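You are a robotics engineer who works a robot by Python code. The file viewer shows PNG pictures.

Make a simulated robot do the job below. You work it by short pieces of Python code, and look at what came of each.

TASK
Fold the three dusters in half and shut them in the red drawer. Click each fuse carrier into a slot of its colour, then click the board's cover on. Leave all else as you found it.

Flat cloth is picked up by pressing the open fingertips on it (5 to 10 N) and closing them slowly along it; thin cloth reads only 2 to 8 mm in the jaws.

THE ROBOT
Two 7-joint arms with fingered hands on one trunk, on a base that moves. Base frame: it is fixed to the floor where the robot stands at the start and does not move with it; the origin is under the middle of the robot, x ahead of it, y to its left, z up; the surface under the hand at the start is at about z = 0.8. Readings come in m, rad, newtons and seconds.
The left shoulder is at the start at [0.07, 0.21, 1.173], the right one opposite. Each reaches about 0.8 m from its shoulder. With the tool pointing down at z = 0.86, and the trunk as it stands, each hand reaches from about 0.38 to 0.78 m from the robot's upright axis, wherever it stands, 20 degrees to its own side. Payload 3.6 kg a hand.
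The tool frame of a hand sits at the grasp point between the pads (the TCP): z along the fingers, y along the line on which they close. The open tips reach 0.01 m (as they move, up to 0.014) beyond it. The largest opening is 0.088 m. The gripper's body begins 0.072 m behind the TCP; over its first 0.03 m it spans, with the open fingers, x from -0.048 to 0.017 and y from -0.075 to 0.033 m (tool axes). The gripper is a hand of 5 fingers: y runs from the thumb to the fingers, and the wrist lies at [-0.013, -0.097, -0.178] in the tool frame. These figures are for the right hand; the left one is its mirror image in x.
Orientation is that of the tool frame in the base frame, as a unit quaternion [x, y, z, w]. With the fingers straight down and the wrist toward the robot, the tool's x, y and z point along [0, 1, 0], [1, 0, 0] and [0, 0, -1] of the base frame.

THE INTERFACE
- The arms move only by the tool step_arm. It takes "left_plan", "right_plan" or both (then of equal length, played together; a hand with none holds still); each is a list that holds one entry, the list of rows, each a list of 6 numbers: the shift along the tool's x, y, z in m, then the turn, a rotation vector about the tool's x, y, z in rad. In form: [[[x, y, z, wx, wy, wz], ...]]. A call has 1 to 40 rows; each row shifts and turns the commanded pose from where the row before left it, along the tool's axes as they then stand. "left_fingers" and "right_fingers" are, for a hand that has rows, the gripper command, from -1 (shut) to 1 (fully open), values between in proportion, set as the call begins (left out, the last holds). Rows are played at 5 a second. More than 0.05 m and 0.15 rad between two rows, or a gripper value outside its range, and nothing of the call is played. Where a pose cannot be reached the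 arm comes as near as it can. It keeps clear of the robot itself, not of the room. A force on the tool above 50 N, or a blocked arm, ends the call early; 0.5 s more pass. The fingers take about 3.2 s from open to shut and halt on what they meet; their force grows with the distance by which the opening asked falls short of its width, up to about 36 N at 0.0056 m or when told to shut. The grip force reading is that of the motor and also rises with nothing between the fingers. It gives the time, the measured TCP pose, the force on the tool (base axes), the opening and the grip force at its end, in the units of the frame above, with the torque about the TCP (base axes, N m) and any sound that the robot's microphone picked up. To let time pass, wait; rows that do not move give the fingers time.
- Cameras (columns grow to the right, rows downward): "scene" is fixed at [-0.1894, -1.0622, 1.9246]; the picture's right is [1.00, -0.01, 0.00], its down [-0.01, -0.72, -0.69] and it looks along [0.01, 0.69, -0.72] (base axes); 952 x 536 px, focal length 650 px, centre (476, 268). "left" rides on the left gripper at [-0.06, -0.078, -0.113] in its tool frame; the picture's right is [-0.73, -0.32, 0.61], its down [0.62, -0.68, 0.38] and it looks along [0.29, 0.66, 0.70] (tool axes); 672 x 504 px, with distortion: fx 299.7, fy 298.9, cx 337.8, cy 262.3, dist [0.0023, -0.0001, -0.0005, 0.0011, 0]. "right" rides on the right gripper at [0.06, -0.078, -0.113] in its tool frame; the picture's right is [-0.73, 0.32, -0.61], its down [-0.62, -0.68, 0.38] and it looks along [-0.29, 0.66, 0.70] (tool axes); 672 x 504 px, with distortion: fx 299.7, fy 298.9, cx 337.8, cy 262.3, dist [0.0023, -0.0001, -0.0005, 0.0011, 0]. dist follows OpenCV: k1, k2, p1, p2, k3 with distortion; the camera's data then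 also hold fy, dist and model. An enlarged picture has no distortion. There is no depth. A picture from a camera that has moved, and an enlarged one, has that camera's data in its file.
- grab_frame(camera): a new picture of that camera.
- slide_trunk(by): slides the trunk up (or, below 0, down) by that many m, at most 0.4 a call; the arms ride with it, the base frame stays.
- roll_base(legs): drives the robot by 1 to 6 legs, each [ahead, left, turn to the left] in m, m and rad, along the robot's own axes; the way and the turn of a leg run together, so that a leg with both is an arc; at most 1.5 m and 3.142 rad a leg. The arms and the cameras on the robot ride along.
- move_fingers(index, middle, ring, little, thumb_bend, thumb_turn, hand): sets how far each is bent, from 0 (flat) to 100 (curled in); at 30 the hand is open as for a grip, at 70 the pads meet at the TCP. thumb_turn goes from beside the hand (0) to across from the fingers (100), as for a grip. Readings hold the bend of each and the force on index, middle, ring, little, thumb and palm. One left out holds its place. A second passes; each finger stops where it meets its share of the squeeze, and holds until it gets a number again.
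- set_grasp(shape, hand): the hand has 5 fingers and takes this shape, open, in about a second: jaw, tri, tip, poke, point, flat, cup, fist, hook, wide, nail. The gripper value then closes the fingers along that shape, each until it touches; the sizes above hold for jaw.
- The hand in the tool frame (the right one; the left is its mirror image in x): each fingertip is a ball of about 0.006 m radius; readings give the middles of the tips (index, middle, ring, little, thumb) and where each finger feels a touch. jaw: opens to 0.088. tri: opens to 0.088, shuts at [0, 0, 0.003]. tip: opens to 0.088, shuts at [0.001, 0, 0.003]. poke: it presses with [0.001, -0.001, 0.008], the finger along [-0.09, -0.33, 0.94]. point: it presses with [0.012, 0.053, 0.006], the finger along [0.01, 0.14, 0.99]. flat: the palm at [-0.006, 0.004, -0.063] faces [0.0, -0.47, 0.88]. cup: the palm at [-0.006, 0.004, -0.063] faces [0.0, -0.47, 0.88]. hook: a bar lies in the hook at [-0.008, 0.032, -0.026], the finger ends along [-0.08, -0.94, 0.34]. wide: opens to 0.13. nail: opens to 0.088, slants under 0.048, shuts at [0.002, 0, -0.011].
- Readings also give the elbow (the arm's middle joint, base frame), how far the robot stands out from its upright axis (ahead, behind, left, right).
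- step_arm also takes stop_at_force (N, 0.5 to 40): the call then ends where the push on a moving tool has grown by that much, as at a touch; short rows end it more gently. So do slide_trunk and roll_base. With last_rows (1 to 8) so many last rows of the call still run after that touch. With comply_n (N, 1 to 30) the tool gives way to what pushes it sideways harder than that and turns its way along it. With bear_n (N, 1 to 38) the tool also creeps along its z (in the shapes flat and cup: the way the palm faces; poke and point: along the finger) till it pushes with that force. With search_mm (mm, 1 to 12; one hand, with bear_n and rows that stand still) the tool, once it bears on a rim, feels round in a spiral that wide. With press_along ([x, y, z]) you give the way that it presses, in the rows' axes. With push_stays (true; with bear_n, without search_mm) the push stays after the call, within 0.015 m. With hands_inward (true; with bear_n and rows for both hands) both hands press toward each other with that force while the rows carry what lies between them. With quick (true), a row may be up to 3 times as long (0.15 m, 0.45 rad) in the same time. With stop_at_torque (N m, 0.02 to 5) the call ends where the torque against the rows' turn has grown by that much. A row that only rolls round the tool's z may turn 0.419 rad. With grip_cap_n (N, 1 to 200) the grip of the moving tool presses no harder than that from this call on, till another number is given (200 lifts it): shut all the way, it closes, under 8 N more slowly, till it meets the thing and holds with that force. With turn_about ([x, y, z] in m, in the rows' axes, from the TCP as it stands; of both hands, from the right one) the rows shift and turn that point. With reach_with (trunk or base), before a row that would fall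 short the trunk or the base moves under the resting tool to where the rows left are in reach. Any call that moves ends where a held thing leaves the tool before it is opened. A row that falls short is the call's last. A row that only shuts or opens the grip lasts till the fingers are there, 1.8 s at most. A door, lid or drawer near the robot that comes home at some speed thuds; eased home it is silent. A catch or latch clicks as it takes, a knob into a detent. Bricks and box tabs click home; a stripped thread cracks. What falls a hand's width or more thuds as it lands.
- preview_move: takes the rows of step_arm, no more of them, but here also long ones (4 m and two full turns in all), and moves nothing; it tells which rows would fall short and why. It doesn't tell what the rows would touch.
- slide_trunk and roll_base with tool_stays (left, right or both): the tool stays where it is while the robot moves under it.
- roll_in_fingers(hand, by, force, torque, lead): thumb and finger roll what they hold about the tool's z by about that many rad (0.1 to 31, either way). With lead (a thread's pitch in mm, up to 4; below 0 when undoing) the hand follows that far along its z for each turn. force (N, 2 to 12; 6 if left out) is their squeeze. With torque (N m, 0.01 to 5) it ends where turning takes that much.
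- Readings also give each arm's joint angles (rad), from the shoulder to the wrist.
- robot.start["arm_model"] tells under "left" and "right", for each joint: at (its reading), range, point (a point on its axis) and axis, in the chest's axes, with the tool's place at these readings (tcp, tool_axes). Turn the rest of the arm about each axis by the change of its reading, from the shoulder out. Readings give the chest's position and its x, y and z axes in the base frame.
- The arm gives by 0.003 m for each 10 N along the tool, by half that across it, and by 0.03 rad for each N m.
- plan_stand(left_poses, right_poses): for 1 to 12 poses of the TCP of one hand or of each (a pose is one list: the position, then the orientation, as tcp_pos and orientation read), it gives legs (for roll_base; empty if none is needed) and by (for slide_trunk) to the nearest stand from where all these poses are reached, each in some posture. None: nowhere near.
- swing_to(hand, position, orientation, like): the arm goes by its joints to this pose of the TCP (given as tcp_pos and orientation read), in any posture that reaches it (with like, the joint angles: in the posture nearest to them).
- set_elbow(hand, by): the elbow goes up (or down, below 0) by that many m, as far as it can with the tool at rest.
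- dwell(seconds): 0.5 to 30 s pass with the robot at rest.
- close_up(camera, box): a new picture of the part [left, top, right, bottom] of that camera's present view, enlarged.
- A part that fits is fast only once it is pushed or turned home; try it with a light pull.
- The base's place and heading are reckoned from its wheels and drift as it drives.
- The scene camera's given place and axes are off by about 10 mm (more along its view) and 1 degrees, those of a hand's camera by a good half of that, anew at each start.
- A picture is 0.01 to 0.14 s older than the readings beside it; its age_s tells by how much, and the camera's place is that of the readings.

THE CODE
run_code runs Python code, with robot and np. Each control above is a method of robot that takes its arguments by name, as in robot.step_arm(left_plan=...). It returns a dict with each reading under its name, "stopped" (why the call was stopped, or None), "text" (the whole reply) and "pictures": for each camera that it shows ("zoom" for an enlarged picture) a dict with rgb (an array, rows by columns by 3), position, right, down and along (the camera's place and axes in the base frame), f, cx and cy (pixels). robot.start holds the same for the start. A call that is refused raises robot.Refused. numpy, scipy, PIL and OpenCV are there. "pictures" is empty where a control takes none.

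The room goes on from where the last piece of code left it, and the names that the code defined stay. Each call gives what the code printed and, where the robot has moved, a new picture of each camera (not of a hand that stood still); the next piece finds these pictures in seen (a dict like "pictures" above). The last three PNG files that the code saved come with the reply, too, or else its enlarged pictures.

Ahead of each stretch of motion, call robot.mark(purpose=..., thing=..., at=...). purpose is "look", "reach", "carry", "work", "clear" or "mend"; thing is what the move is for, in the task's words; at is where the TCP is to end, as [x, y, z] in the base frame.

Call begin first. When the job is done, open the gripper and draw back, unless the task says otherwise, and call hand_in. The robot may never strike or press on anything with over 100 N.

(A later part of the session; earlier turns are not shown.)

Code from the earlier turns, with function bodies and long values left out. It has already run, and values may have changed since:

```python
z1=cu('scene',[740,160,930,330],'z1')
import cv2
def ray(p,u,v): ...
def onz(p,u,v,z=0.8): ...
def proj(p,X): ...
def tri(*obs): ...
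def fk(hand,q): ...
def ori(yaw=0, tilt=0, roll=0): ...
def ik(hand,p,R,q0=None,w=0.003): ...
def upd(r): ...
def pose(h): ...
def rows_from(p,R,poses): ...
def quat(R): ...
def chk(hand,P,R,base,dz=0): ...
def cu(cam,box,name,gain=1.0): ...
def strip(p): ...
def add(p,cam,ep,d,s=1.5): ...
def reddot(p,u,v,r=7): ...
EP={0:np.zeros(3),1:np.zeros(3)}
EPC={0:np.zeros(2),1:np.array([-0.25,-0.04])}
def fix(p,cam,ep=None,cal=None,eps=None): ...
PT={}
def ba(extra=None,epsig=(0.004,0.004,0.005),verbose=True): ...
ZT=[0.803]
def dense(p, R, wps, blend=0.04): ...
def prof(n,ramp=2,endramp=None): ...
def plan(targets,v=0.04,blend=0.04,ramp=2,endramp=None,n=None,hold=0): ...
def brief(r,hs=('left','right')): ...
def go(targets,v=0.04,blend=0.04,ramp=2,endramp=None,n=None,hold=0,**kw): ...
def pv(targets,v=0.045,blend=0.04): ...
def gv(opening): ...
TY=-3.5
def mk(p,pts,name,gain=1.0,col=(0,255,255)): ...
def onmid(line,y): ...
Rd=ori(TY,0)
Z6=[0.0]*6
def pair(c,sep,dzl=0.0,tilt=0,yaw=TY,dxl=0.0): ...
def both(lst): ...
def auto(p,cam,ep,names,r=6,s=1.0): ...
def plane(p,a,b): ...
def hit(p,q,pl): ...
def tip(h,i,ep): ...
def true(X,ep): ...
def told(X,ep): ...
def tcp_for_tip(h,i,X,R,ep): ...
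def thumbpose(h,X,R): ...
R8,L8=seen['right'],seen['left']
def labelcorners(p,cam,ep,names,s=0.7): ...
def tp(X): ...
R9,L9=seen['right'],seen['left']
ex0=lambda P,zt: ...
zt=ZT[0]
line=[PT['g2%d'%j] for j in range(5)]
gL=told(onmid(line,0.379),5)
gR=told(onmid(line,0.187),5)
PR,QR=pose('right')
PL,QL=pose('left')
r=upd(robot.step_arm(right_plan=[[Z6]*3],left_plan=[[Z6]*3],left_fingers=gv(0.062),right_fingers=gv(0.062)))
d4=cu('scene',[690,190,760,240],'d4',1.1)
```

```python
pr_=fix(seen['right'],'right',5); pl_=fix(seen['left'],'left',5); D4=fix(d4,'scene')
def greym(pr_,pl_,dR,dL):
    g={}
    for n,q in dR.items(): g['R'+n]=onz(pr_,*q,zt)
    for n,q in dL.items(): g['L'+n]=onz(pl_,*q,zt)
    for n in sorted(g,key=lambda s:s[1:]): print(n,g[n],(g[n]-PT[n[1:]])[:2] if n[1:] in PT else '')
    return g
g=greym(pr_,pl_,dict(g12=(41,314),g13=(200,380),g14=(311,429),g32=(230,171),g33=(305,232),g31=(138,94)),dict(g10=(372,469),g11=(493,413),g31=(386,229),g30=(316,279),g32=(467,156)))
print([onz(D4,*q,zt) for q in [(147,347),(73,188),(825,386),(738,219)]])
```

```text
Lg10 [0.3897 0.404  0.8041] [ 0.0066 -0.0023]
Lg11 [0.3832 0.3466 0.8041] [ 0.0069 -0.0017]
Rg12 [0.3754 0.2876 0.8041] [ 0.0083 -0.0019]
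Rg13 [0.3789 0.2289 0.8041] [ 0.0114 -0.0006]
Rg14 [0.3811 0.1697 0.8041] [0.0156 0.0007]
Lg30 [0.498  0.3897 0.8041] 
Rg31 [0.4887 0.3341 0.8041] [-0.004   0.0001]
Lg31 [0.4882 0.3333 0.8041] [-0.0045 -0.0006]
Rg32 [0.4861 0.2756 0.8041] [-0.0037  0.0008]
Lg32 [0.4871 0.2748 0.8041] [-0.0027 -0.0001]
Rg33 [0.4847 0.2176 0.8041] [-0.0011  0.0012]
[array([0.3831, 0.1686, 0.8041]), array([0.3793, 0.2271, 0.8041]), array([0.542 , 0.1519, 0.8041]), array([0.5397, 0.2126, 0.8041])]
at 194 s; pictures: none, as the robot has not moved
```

```python
Rt=ori(TY,-0.8)
gL=told([0.4425,0.379,0.8132],5); gR=told([0.4335,0.187,0.8128],5)
r=go({'right':[(gR,Rt)],'left':[(gL,Rt)]},v=0.008,ramp=0,endramp=1,left_fingers=gv(0.066),right_fingers=gv(0.066))
robot.mark(purpose='work',thing='grey duster',at=[float(gR[0]),float(gR[1]),0.81])
r=upd(robot.step_arm(right_plan=[[Z6]*6],left_plan=[[Z6]*6],bear_n=11)); brief(r); print(r['left_fingertips'][::4],r['right_fingertips'][::4])
r=upd(robot.step_arm(right_plan=[[Z6]*6],left_plan=[[Z6]*6],bear_n=11,grip_cap_n=7.8,right_fingers=-1,left_fingers=-1)); brief(r); print(r['left_fingertips'][::4],r['right_fingertips'][::4])
d4=cu('scene',[690,190,760,240],'d4',1.1)
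d1=cu('right',[200,200,460,440],'d1',1.4)
d2=cu('left',[230,200,490,440],'d2',1.0)
```

```text
t 195.4 stopped: None
  right [0.4354, 0.1859, 0.8127] [0.726, 0.688, -0.005, -0.006] F [0.2, 0.1, 0.6] T [0.0, 0.08, 0.01] open 0.0692 grip 0.0 ff [0.0, 0.0, 0.1, 0.1, 0.0, 0.0] q [1.257, 0.333, -1.639, 1.126, 0.77, -0.951, 1.159]
  left [0.4443, 0.3777, 0.8128] [0.729, 0.685, -0.004, -0.005] F [0.7, 0.8, -0.7] T [-0.14, 0.01, -0.05] open 0.0688 grip 0.1 ff [0.1, 0.1, 0.1, 0.1, 0.0, 0.0] q [1.445, 0.318, -2.009, 1.091, 1.035, -0.691, 1.134]
  # left joints allow a turn about the tool's z of: [0.349, -1.047]
  # right joints allow a turn about the tool's z of: [0.873, -1.222]
t 197.3 stopped: None
  left [0.4441, 0.3771, 0.8103] [0.729, 0.685, -0.001, -0.001] F [1.7, 0.3, 12.0] T [-0.08, 0.01, -0.02] open 0.0635 grip 4.7 ff [0.0, 0.0, 0.0, 0.0, 0.1, 0.0] q [1.429, 0.309, -2.004, 1.065, 1.031, -0.679, 1.126]
  right [0.4352, 0.1854, 0.8097] [0.727, 0.686, -0.002, -0.003] F [0.9, -0.1, 12.6] T [-0.05, 0.02, -0.02] open 0.0661 grip 4.8 ff [0.0, 0.0, 0.0, 0.0, 0.0, 0.0] q [1.246, 0.323, -1.637, 1.1, 0.761, -0.934, 1.155]
  # left_mean force: [0.54, 0.52, 9.37]
  # right_mean force: [0.71, 0.19, 8.53]
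  # left joints allow a turn about the tool's z of: [0.349, -1.047]
  # right joints allow a turn about the tool's z of: [0.873, -1.222]
[[0.0, 0.0363, 0.0035], [-0.0004, -0.036, 0.003]] [[0.0001, 0.0367, 0.0042], [0.0001, -0.0348, 0.0038]]
t 199.3 stopped: None
  left [0.4472, 0.3772, 0.8101] [0.729, 0.685, 0.002, 0.002] F [7.4, 0.1, 11.2] T [-0.12, -0.31, -0.05] open 0.0331 grip 8.1 ff [0.4, 0.0, 0.0, 0.0, 0.0, 0.0] q [1.431, 0.312, -2.004, 1.072, 1.011, -0.675, 1.145]
  right [0.4379, 0.1854, 0.8097] [0.727, 0.686, 0.0, -0.001] F [7.1, 0.4, 10.0] T [-0.06, -0.13, -0.01] open 0.03 grip 8.0 ff [0.1, 0.0, 0.0, 0.1, 0.1, 0.0] q [1.246, 0.325, -1.637, 1.108, 0.749, -0.934, 1.166]
  # left_mean force: [4.48, 0.07, 11.15]
  # right_mean force: [3.43, 0.11, 11.13]
  # left joints allow a turn about the tool's z of: [0.349, -1.047]
  # right joints allow a turn about the tool's z of: [0.873, -1.222]
[[0.0008, 0.0251, 0.0032], [-0.0009, -0.014, 0.0]] [[0.0012, 0.0231, 0.003], [0.0009, -0.013, 0.0011]]
at 201 s; pictures: scene, right, left, d4.png, d1.png, d2.png
```

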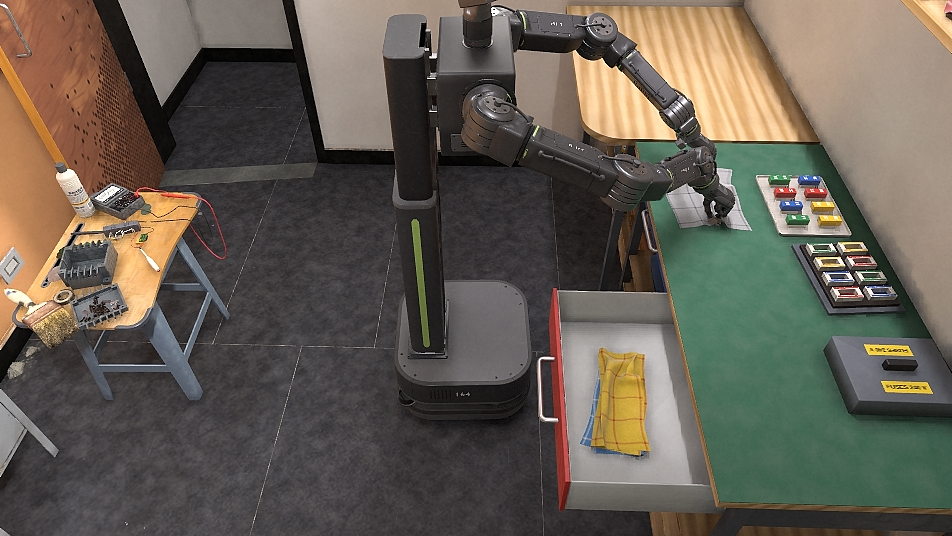

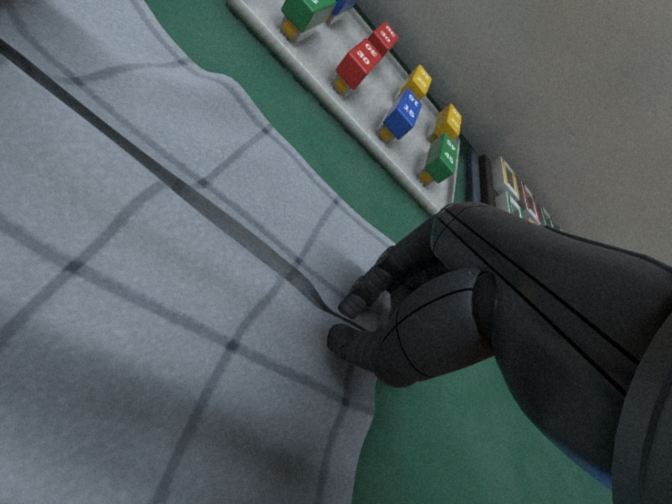

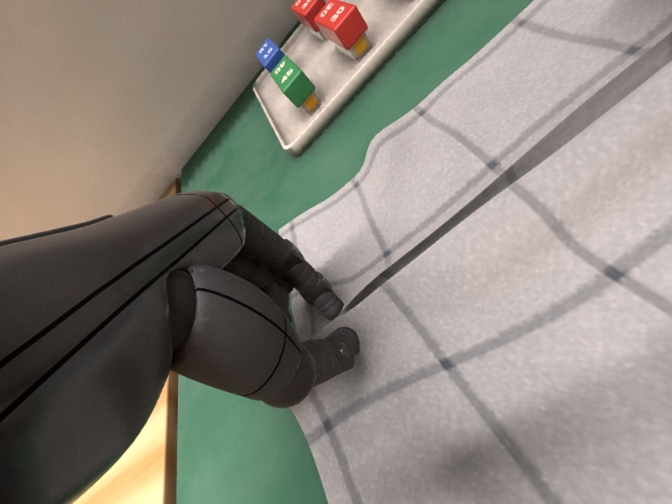

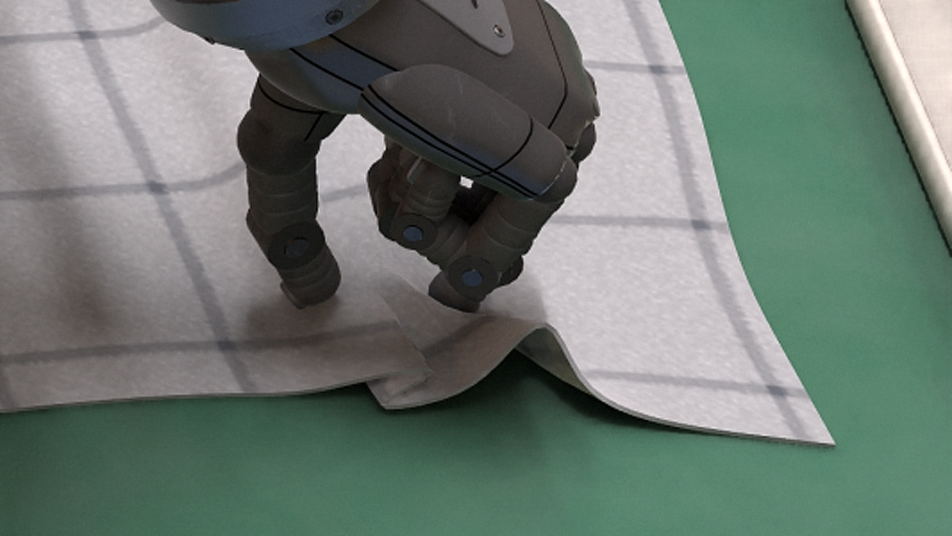

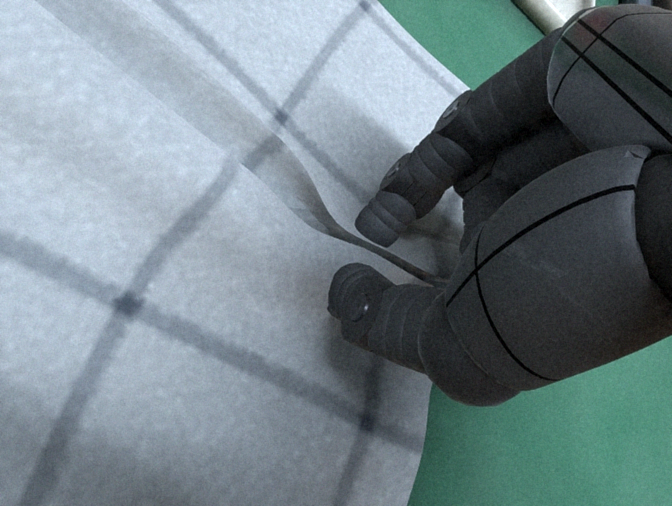

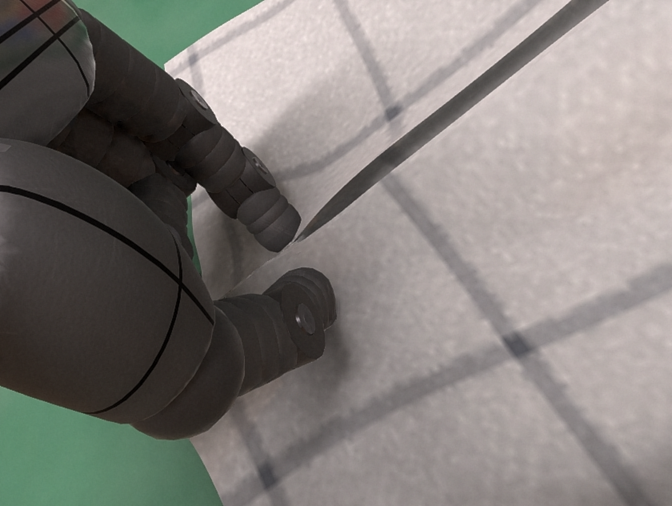

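```python
r=upd(robot.step_arm(right_plan=[[Z6]*4],left_plan=[[Z6]*4],bear_n=8,grip_cap_n=13,right_fingers=-1,left_fingers=-1)); brief(r); print(r['left_fingertips'][::4],r['right_fingertips'][::4])
r=upd(robot.step_arm(right_plan=[[Z6]*4],left_plan=[[Z6]*4],bear_n=3,grip_cap_n=16,right_fingers=-1,left_fingers=-1)); brief(r); print(r['left_fingertips'][::4],r['right_fingertips'][::4])
d4=cu('scene',[690,190,760,240],'d4',1.1)
d1=cu('right',[200,200,460,440],'d1',1.4)
d2=cu('left',[230,200,490,440],'d2',1.0)
```

```text
t 201.9 stopped: None
  left [0.444, 0.378, 0.81] [0.728, 0.685, -0.002, -0.003] F [0.6, 1.9, 9.5] T [-0.12, 0.04, -0.01] open 0.0133 grip 12.9 ff [0.0, 0.0, 0.0, 0.0, 0.0, 0.1] q [1.431, 0.311, -2.002, 1.07, 1.031, -0.682, 1.127]
  right [0.4349, 0.1854, 0.8094] [0.727, 0.686, -0.004, -0.005] F [1.0, 0.3, 8.2] T [-0.05, 0.13, -0.05] open 0.0103 grip 12.5 ff [0.0, 0.0, 0.0, 0.0, 0.1, 0.1] q [1.246, 0.325, -1.635, 1.103, 0.764, -0.939, 1.154]
  # left_mean force: [0.59, 0.41, 9.03]
  # right_mean force: [1.01, 0.48, 8.88]
  # left joints allow a turn about the tool's z of: [0.349, -1.047]
  # right joints allow a turn about the tool's z of: [0.873, -1.222]
[[-0.0038, 0.0096, 0.0012], [-0.0016, -0.0075, -0.0007]] [[0.0038, 0.0069, 0.0012], [0.0015, -0.0067, 0.0016]]
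t 203.4 stopped: None
  left [0.4439, 0.3771, 0.8105] [0.729, 0.685, -0.003, -0.004] F [-0.8, 0.0, 4.1] T [-0.08, 0.03, -0.01] open 0.0125 grip 15.9 ff [0.1, 0.0, 0.0, 0.0, 0.0, 0.0] q [1.435, 0.312, -2.0, 1.077, 1.033, -0.689, 1.127]
  right [0.4352, 0.1863, 0.811] [0.727, 0.687, -0.005, -0.005] F [1.5, 1.9, 3.4] T [-0.02, 0.07, -0.03] open 0.0049 grip 16.0 ff [0.0, 0.0, 0.1, 0.0, 0.1, 0.1] q [1.25, 0.328, -1.634, 1.114, 0.764, -0.946, 1.155]
  # left_mean force: [-0.48, -0.22, 5.39]
  # right_mean force: [1.28, 2.05, 5.37]
  # left joints allow a turn about the tool's z of: [0.349, -1.047]
  # right joints allow a turn about the tool's z of: [0.873, -1.222]
[[-0.0014, 0.0093, 0.0021], [-0.0012, -0.0072, 0.0002]] [[0.0016, 0.0061, 0.0026], [-0.001, -0.0079, 0.0008]]
at 203 s; pictures: scene, right, left, d4.png, d1.png, d2.png
```

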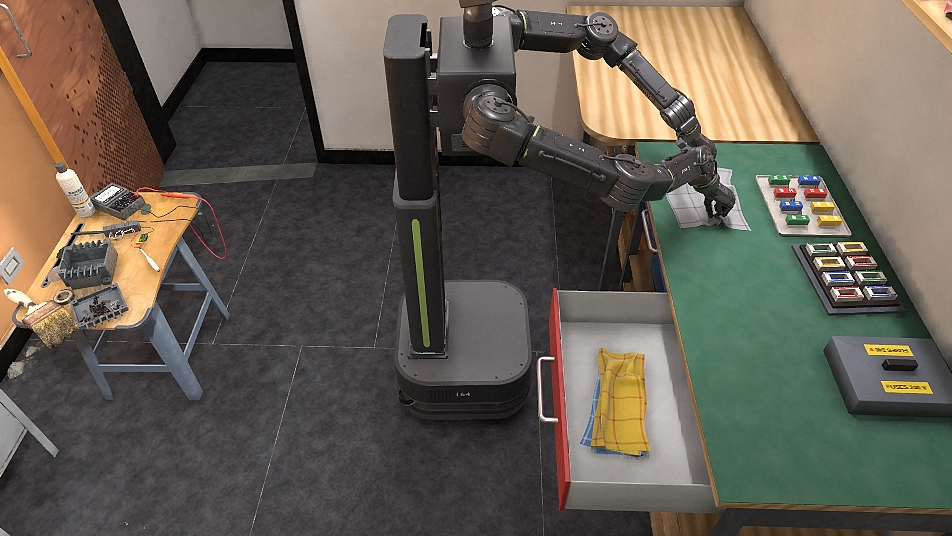

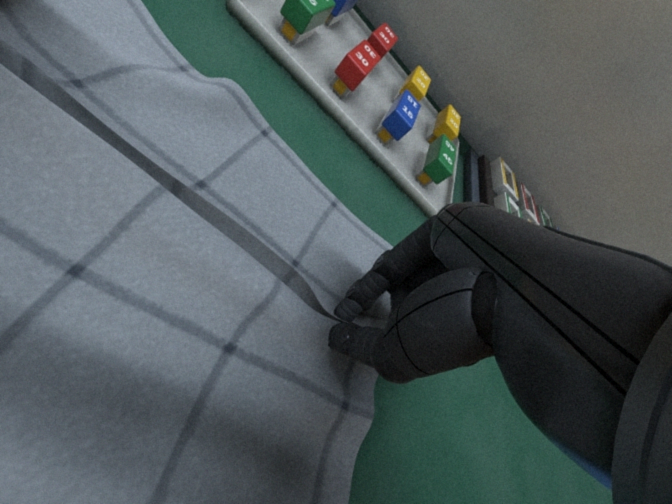

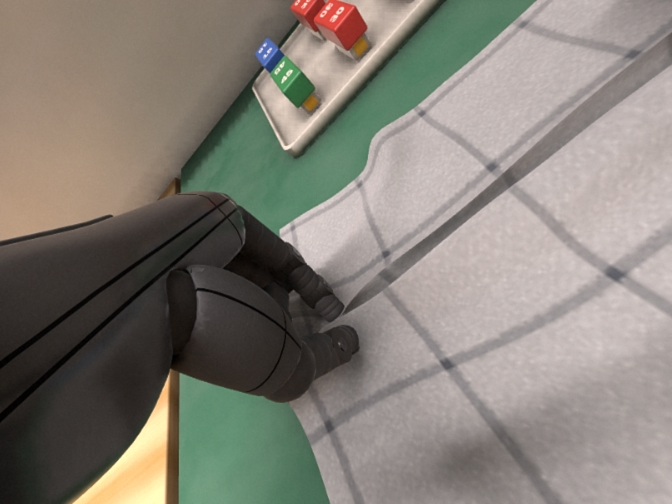

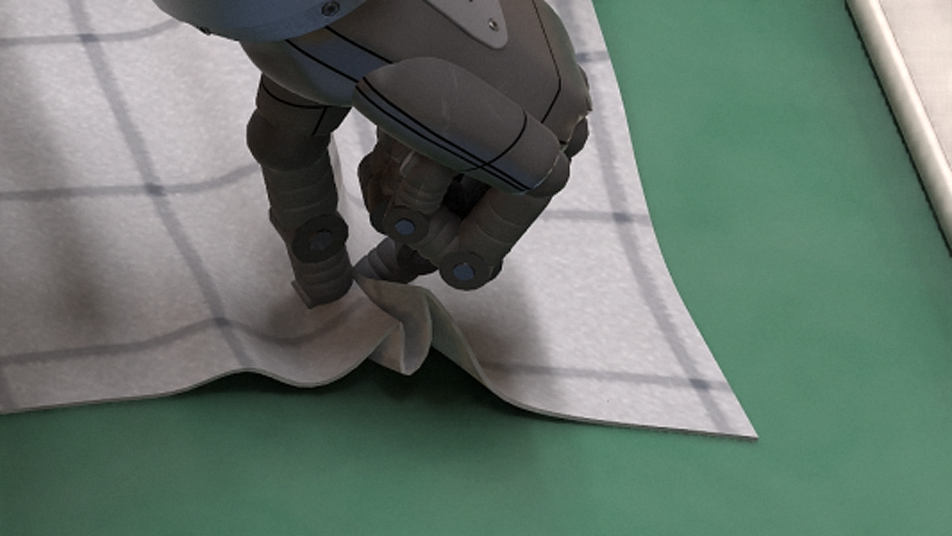

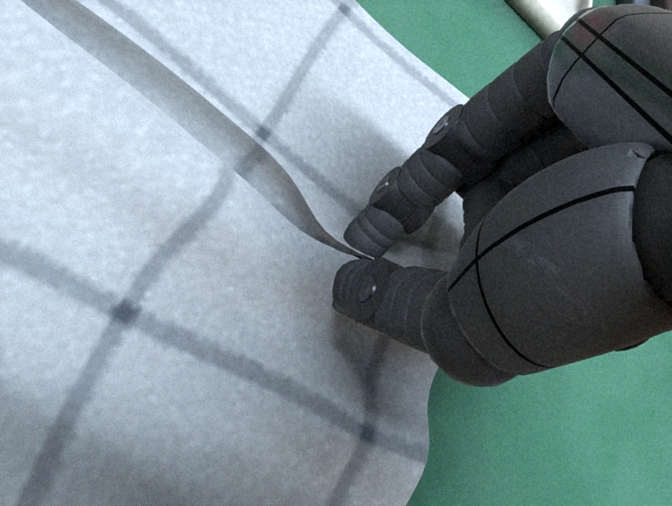

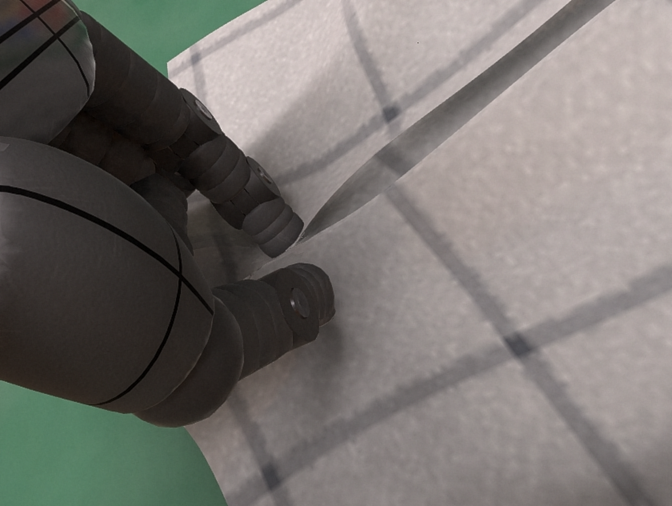

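```python
PR,QR=pose('right'); PL,QL=pose('left'); sepG=float(np.linalg.norm(PL-PR)); print(sepG)
cG=(PL+PR)/2
robot.mark(purpose='work',thing='grey duster',at=[float(PR[0]),float(PR[1]),0.935])
r=go(both([pair([cG[0],cG[1],0.845],sepG-0.001,0,0,yaw=-3)]),v=0.007,ramp=1,endramp=0); print(r['left_fingertips'][::4],r['right_fingertips'][::4])
```

```text
0.19099890052039567
t 205.2 stopped: None
  left [0.4446, 0.3769, 0.8437] [0.726, 0.688, -0.001, -0.002] F [0.3, 0.2, -0.9] T [-0.09, -0.02, -0.05] open 0.0049 grip 15.8 ff [0.0, 0.0, 0.0, 0.0, 0.0, 0.1] q [1.496, 0.354, -1.974, 1.168, 1.037, -0.756, 1.138]
  right [0.4341, 0.186, 0.843] [0.727, 0.686, -0.002, -0.003] F [0.9, 1.0, -0.3] T [-0.03, 0.11, -0.02] open 0.0038 grip 16.1 ff [0.0, 0.2, 0.0, 0.0, 0.0, 0.1] q [1.293, 0.368, -1.607, 1.21, 0.777, -1.018, 1.157]
  # left joints allow a turn about the tool's z of: [0.349, -1.047]
  # right joints allow a turn about the tool's z of: [1.047, -1.396]
[[-0.0026, 0.0047, 0.0022], [-0.0012, -0.0081, 0.0023]] [[0.0011, 0.0062, 0.0027], [-0.0014, -0.0059, 0.0017]]
at 205 s; pictures: scene, right, left
```

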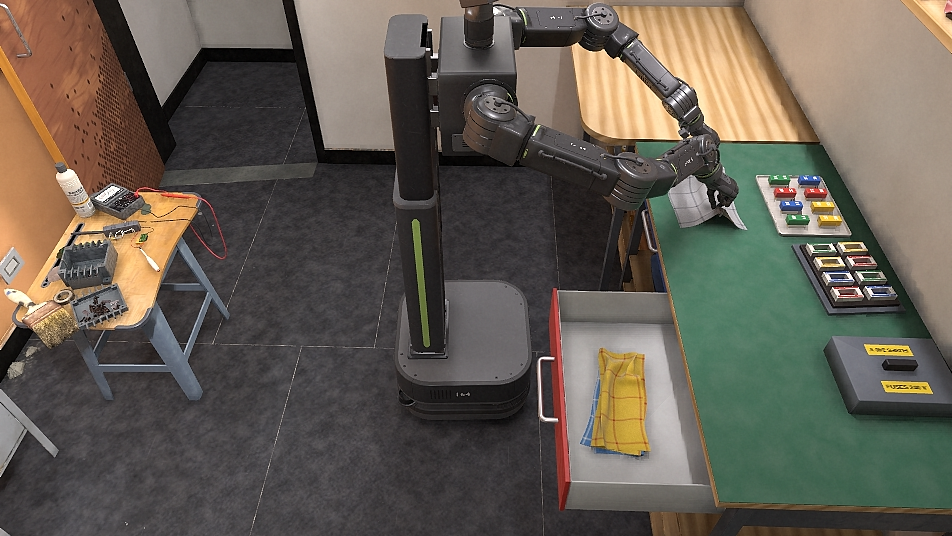

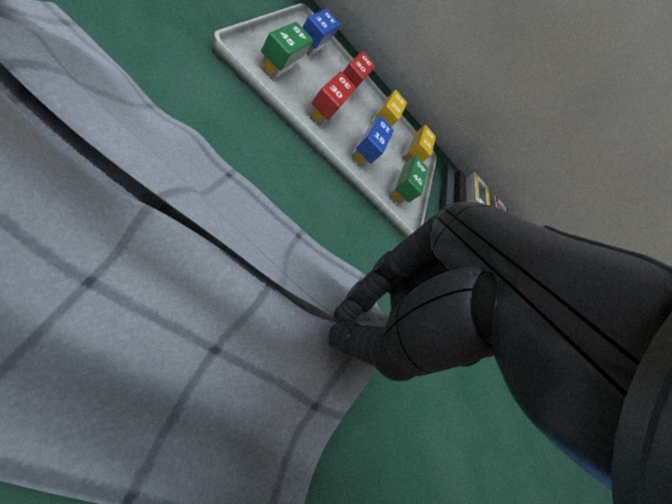

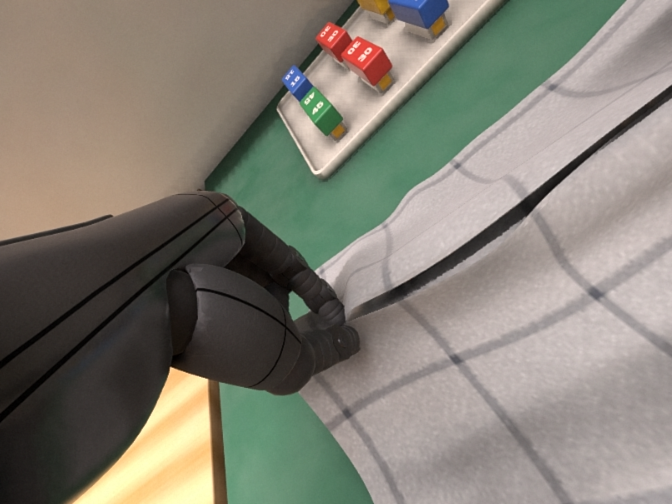

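```python
r=go(both([pair([cG[0]-0.012,cG[1],0.935],sepG-0.001,0,0,yaw=-3.3)]),v=0.018,ramp=1)
e1=cu('scene',[670,130,780,240],'e1',1.1)
robot.mark(purpose='carry',thing='grey duster',at=[0.11,-0.37,0.69])
r=upd(robot.roll_base(legs=[[-0.19,-0.553,0.0]])); brief(r); print(r['robot x, y, heading'])
EP[6]=EP[5].copy(); EPC[6]=np.array(r['robot x, y, heading'][:2])
d4=cu('scene',[600,270,760,440],'d4',1.2)
```

```text
t 207.2 stopped: None
  left [0.433, 0.3765, 0.9345] [0.726, 0.688, -0.001, -0.002] F [0.2, 0.7, -0.8] T [-0.13, -0.04, -0.07] open 0.0049 grip 15.8 ff [0.0, 0.0, 0.0, 0.0, 0.0, 0.1] q [1.676, 0.44, -1.936, 1.361, 1.134, -0.902, 1.114]
  right [0.4219, 0.1869, 0.9353] [0.727, 0.686, 0.001, -0.001] F [0.4, 0.5, 0.2] T [-0.02, 0.08, -0.02] open 0.0038 grip 16.2 ff [0.0, 0.1, 0.0, 0.1, 0.1, 0.0] q [1.44, 0.449, -1.559, 1.408, 0.874, -1.196, 1.154]
  # left joints allow a turn about the tool's z of: [1.396, -1.222]
  # right joints allow a turn about the tool's z of: [1.222, -1.571]
t 211.1 stopped: None
  left [0.2454, -0.1599, 0.9344] [0.721, 0.693, 0.002, 0.001] F [0.4, -0.2, -0.5] T [-0.03, -0.01, 0.01] open 0.0049 grip 16.2 ff [0.1, 0.1, 0.0, 0.0, 0.0, 0.0] q [1.676, 0.443, -1.937, 1.372, 1.121, -0.902, 1.126]
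  right [0.2376, -0.3495, 0.935] [0.722, 0.692, 0.002, 0.003] F [0.4, 0.1, 0.2] T [0.02, 0.08, 0.02] open 0.0038 grip 16.1 ff [0.1, 0.1, 0.1, 0.0, 0.0, 0.0] q [1.438, 0.45, -1.56, 1.415, 0.866, -1.194, 1.161]
[-0.4148, -0.2763, 0.015]
at 211 s; pictures: scene, right, left, e1.png, d4.png
```

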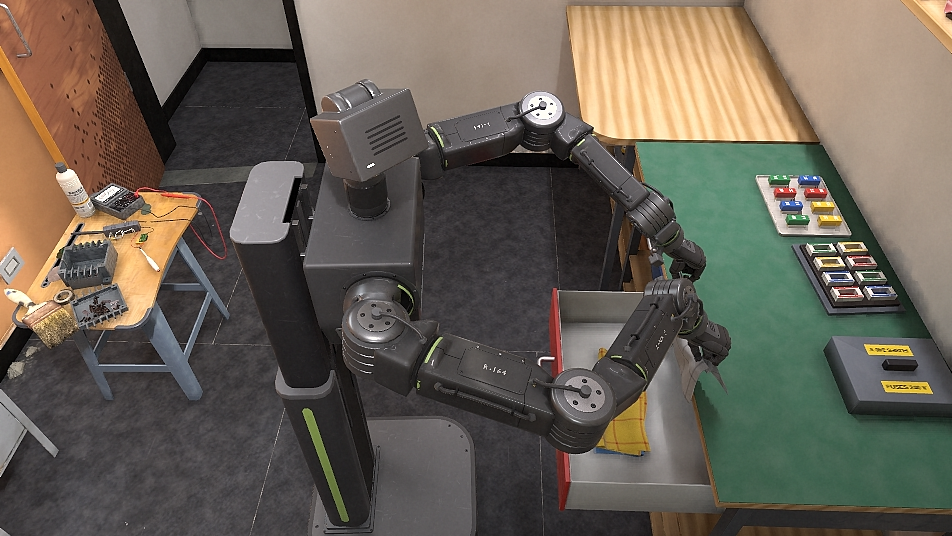

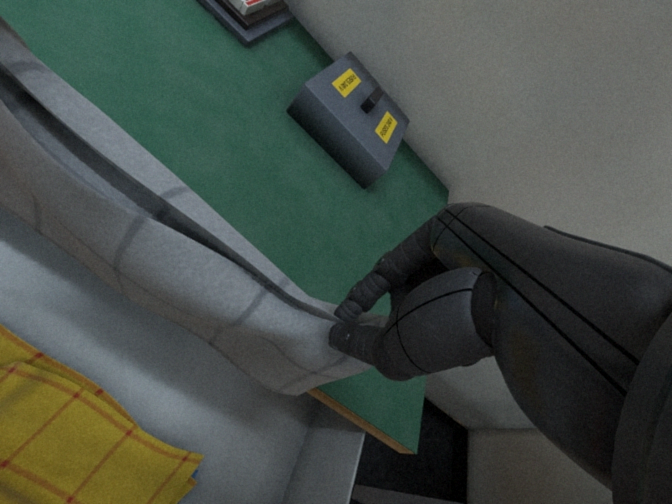

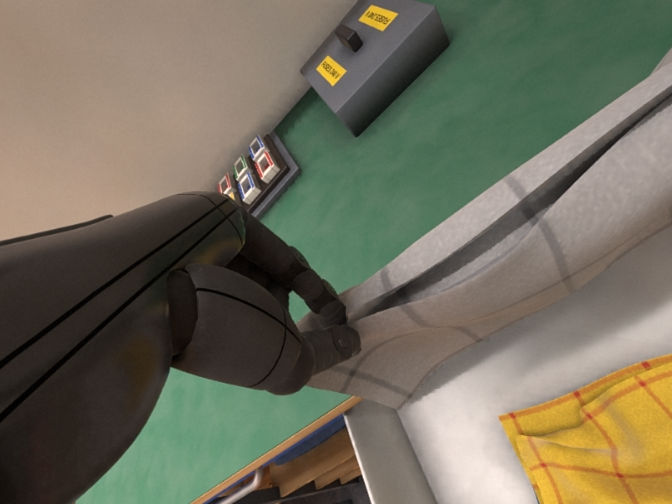

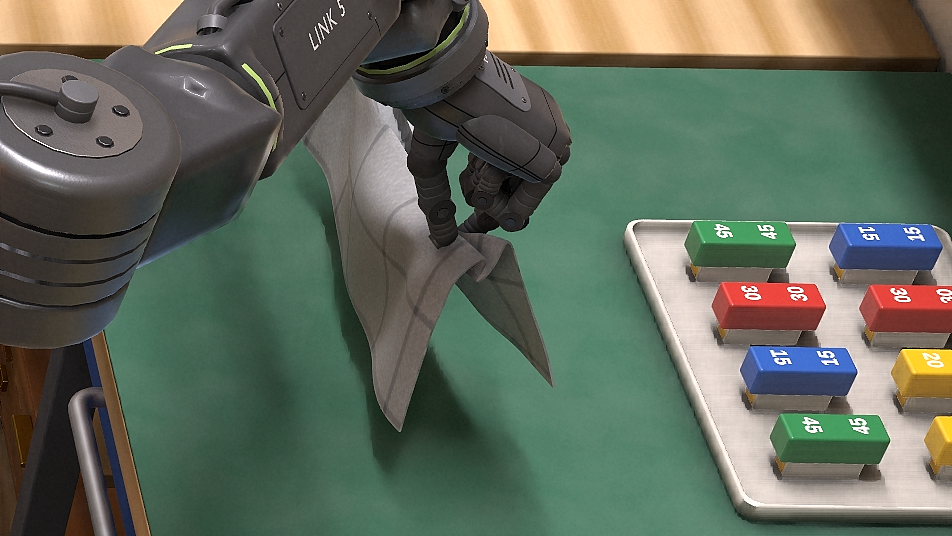

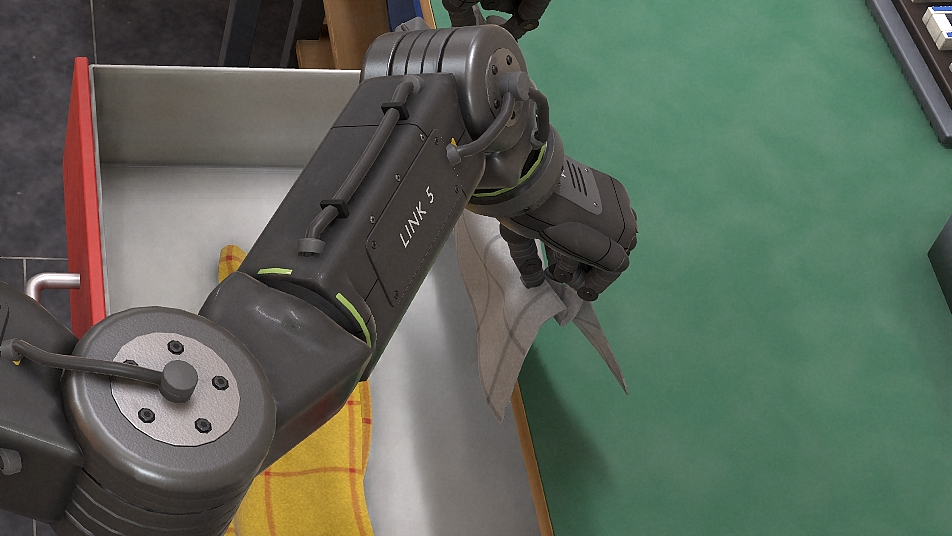

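```python
q1=cu('left',[300,0,420,100],'q1'); q2=cu('right',[310,55,420,155],'q2',1.5)
def quad(p,cam,ep,names):
    # label corners from the yellow blob nearest to the predicted place
    q=fix(p,cam,ep); im=p['rgb'].astype(float); s=cv2.GaussianBlur((im[...,0]+im[...,1])/2-im[...,2],(0,0),1.0)
    m=(s>0.5*np.percentile(s,99)).astype(np.uint8); cs,_=cv2.findContours(m,cv2.RETR_EXTERNAL,cv2.CHAIN_APPROX_NONE)
    pr=np.array([proj(q,PT[n]) for n in names]); c=min([c for c in cs if cv2.contourArea(c)>300],key=lambda c:np.linalg.norm(c[:,0].mean(0)-pr.mean(0)))
    pts=cv2.convexHull(c)[:,0].astype(float); C=c[:,0].astype(float)
    ap=cv2.approxPolyDP(cv2.convexHull(c),0.04*cv2.arcLength(cv2.convexHull(c),True),True)[:,0].astype(float)
    if len(ap)!=4: print('no quad',len(ap)); return {}
    L=[]
    for i in range(4):
        a,b=ap[i],ap[(i+1)%4]; d=(b-a)/np.linalg.norm(b-a); t=(C-a)@d/np.linalg.norm(b-a); e=np.abs((C-a)@[-d[1],d[0]])
        S_=C[(t>0.15)&(t<0.85)&(e<3)]; v=cv2.fitLine(S_.astype(np.float32),cv2.DIST_HUBER,0,0.01,0.01).ravel(); L.append(v)
    co=[]
    for i in range(4):
        a,b=L[i-1],L[i]; t=np.linalg.solve(np.array([a[:2],-b[:2]]).T,b[2:]-a[2:]); co.append(a[2:]+t[0]*a[:2])
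    co=np.array(co); sh=co.mean(0)-pr.mean(0)
    d={n:tuple(co[np.argmin(np.linalg.norm(co-sh-x,axis=1))]) for n,x in zip(names,pr)}; print(cam,'shift',sh); return d
LL=['cLnl','cLnr','cLfr','cLfl']; LR=['cRnl','cRnr','cRfr','cRfl']
for p,cam in ((q1,'left'),(q2,'right')):
    for nm in (LL,LR): add(p,cam,6,quad(p,cam,6,nm),2.0)
ba(extra=ex0,epsig=(0.01,0.01,0.008))
yw=TY-np.degrees(EP[6][2]); sp=sepG-0.001
W=[pair(told([0.17,-0.275,0.885],6),sp,0,6,yw),pair(told([0.175,-0.277,0.805],6),sp,0,15,yw),pair(told([0.224,-0.28,0.785],6),sp,0,25,yw),pair(told([0.223,-0.28,0.757],6),sp,0,25,yw),pair(told([0.18,-0.277,0.748],6),sp,0,14,yw)]
r=robot.preview_move(**plan(both(W),0.018,0.015)); print(r['text'].split('\n')[0])
if 'every row' in r['text']:
    r=go(both(W),v=0.018,blend=0.015,endramp=3)
    d4=cu('scene',[580,320,700,470],'d4',1.2)
```

```text
left shift [-9.2418  8.8154]
left shift [-10.9328  10.4921]
right shift [-6.831 -7.241]
right shift [-6.1306 -7.3209]
rms 0.3966342309167336 zt 0.8043027812349376
{'scene': array([-0.0059,  0.0008, -0.0156, -0.0001,  0.0016,  0.0056]), 'left': array([ 0.0027, -0.0052,  0.0072, -0.0014, -0.0063,  0.0021]), 'right': array([-0.0009, -0.0009, -0.0057,  0.002 ,  0.0128,  0.0022])} {0: array([0., 0., 0.]), 1: array([-0.0002, -0.0002, -0.002 ]), 2: array([-0.0036, -0.0003, -0.004 ]), 3: array([-0.0041,  0.0004, -0.0041]), 4: array([-0.0019, -0.0017, -0.0012]), 5: array([-0.0013,  0.0015, -0.0003]), 6: array([-0.0023, -0.0005, -0.0012])}
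every row is in reach
t 216.0 stopped: None
  left [0.1876, -0.1815, 0.7487] [0.722, 0.681, 0.085, 0.089] F [0.5, 0.3, -0.2] T [-0.07, 0.03, -0.04] open 0.0049 grip 16.2 ff [0.0, 0.0, 0.0, 0.0, 0.0, 0.0] q [1.243, 0.417, -2.014, 1.429, 0.161, -0.866, 1.833]
  right [0.1767, -0.3718, 0.7479] [0.721, 0.682, 0.084, 0.091] F [0.7, 0.6, 0.9] T [0.0, 0.18, 0.01] open 0.0038 grip 16.5 ff [0.0, 0.0, 0.1, 0.0, 0.0, 0.1] q [1.054, 0.51, -1.744, 1.504, 0.094, -1.037, 1.712]
  # left joints allow a turn about the tool's z of: [2.094, -1.92]
  # right joints allow a turn about the tool's z of: [0.524, -2.443]
at 216 s; pictures: scene, right, left, q1.png, q2.png, d4.png
```

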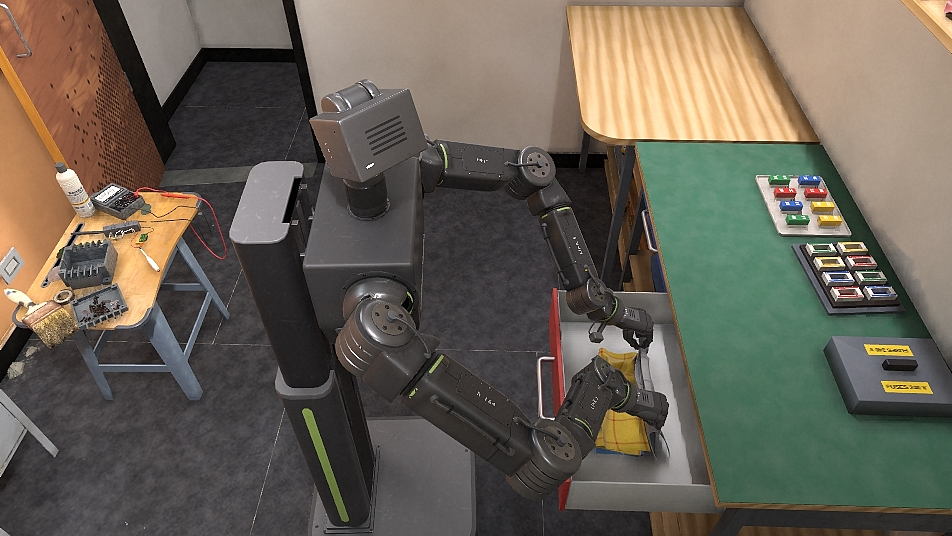

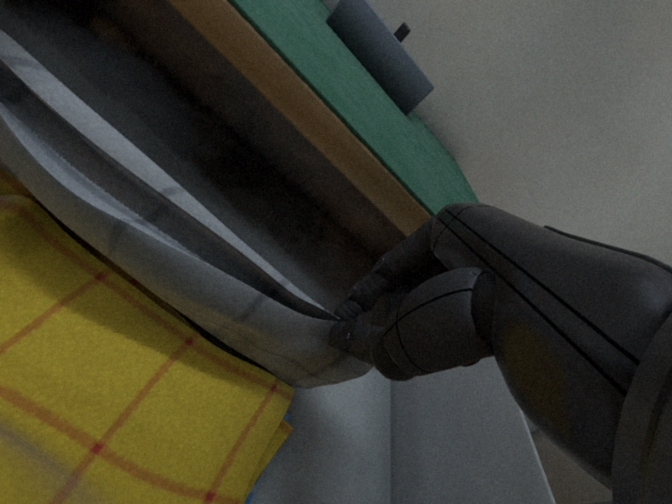

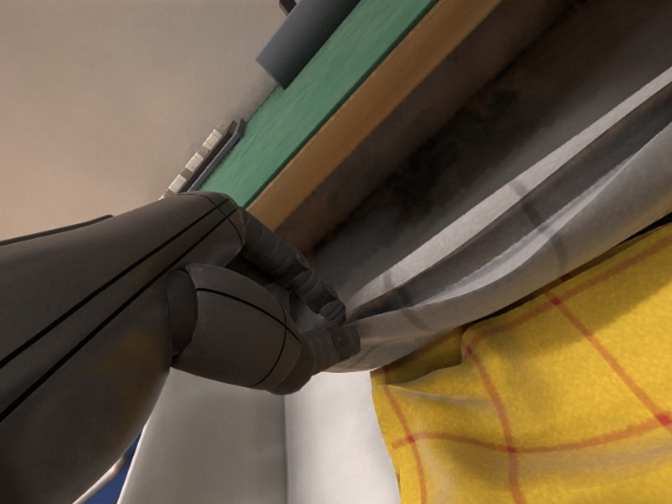

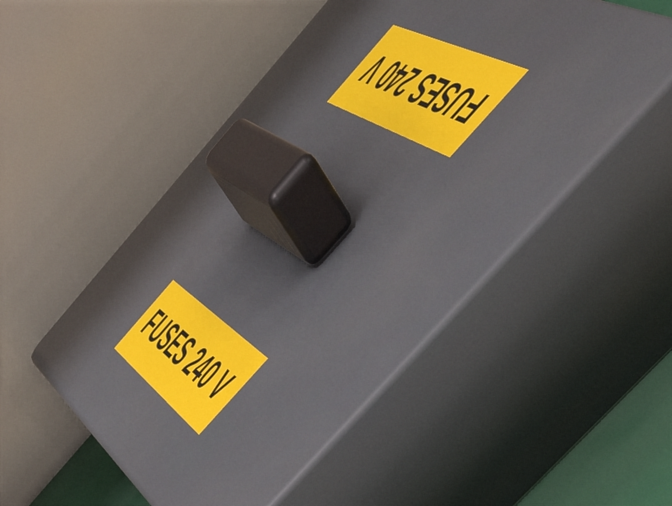

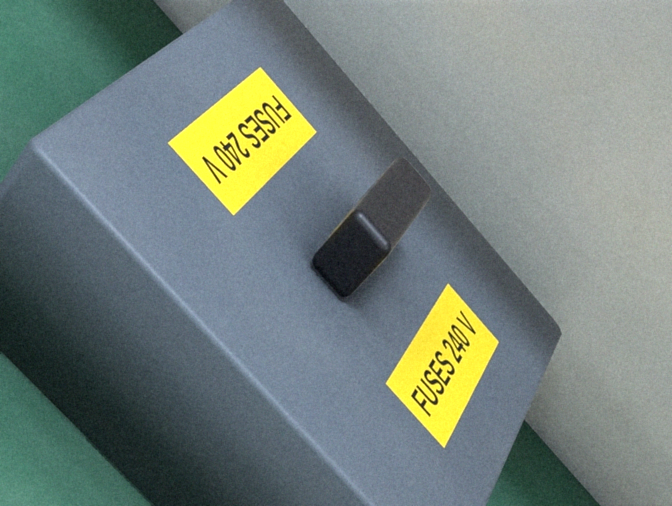

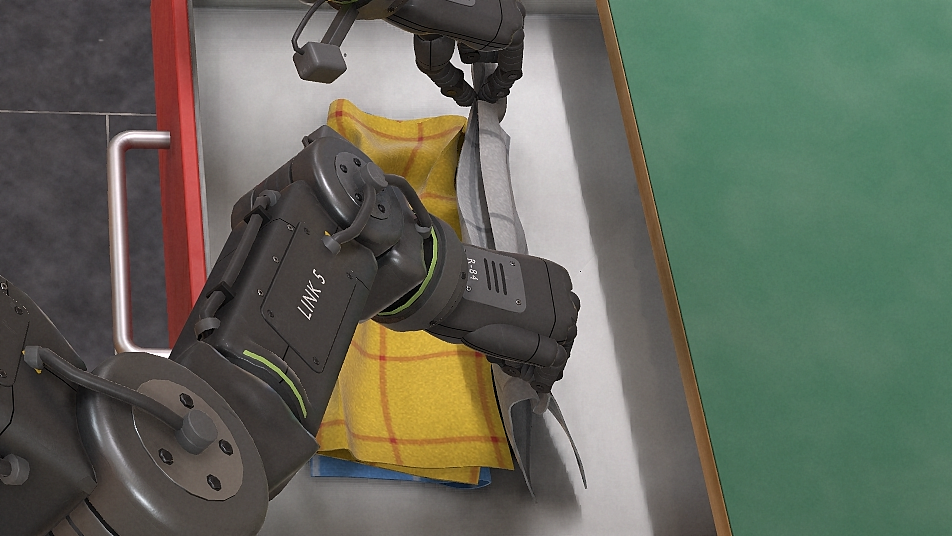

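```python
W=[pair(told([0.155,-0.275,0.733],6),sp,0,9,yw),pair(told([0.122,-0.273,0.703],6),sp,0,2,yw),pair(told([0.11,-0.272,0.692],6),sp,0,0,yw)]
r=go(both(W),v=0.011,blend=0.012,ramp=1)
d4=cu('scene',[570,330,690,470],'d4',1.1)
```

```text
t 219.4 stopped: None
  left [0.1175, -0.1764, 0.6919] [0.728, 0.685, -0.002, -0.001] F [0.9, 0.5, 0.1] T [-0.08, 0.1, -0.02] open 0.0049 grip 15.7 ff [0.0, 0.1, 0.1, 0.0, 0.0, 0.0] q [1.216, 0.415, -2.093, 1.466, 0.391, -0.827, 1.749]
  right [0.1059, -0.3652, 0.6924] [0.73, 0.684, 0.002, -0.003] F [1.1, 0.5, 0.2] T [-0.01, 0.16, 0.01] open 0.0038 grip 16.3 ff [0.0, 0.0, 0.0, 0.1, 0.0, 0.0] q [0.99, 0.511, -1.77, 1.534, 0.293, -1.035, 1.653]
  # left joints allow a turn about the tool's z of: [1.92, -1.745]
  # right joints allow a turn about the tool's z of: [1.745, -1.222]
at 219 s; pictures: scene, right, left, d4.png
```

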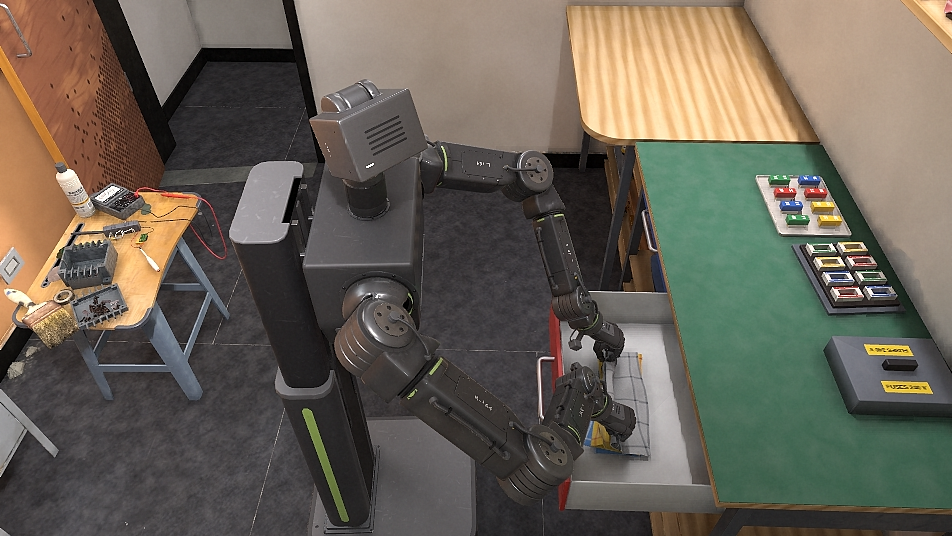

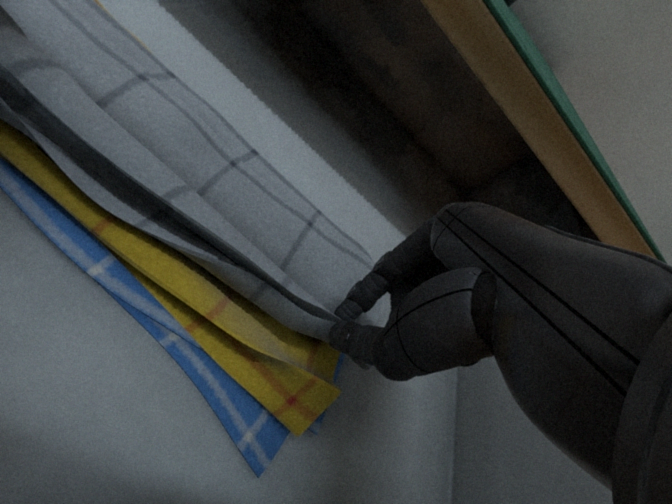

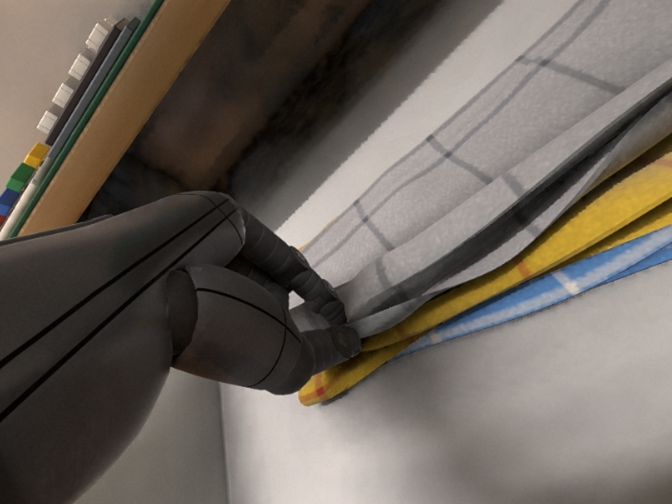

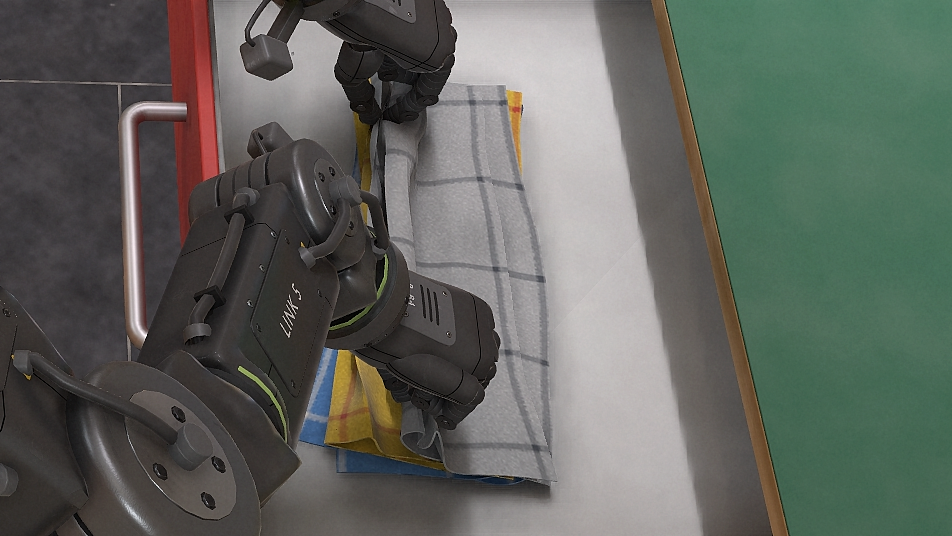

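```python
PR,QR=pose('right'); PL,QL=pose('left')
robot.mark(purpose='clear',thing='grey duster',at=[float(x) for x in PR+[0,0,0.04]])
pl=plan({'right':[(PR+[0,0,0.04],QR)],'left':[(PL+[0,0,0.04],QL)]},v=0.01,ramp=1)
r=upd(robot.step_arm(right_plan=[[Z6]*6+pl['right_plan'][0]],left_plan=[[Z6]*6+pl['left_plan'][0]],left_fingers=gv(0.04),right_fingers=gv(0.04))); brief(r)
d4=cu('scene',[570,330,690,470],'d4',1.1)
d5=cu('scene',[585,420,665,470],'d5',1.2)
```

```text
t 223.2 stopped: None
  left [0.1183, -0.1765, 0.7319] [0.728, 0.685, -0.002, -0.001] F [1.1, 0.4, -0.7] T [-0.09, 0.09, -0.05] open 0.0407 grip 0.1 ff [0.0, 0.1, 0.0, 0.0, 0.0, 0.0] q [1.295, 0.468, -2.07, 1.59, 0.454, -0.89, 1.703]
  right [0.1061, -0.3646, 0.7322] [0.73, 0.684, 0.002, -0.003] F [0.4, 0.2, -0.4] T [-0.01, 0.04, -0.01] open 0.0407 grip 0.1 ff [0.0, 0.0, 0.0, 0.1, 0.0, 0.1] q [1.061, 0.559, -1.759, 1.658, 0.356, -1.112, 1.63]
  # left joints allow a turn about the tool's z of: [2.269, -1.745]
  # right joints allow a turn about the tool's z of: [1.745, -1.047]
at 223 s; pictures: scene, right, left, d4.png, d5.png
```

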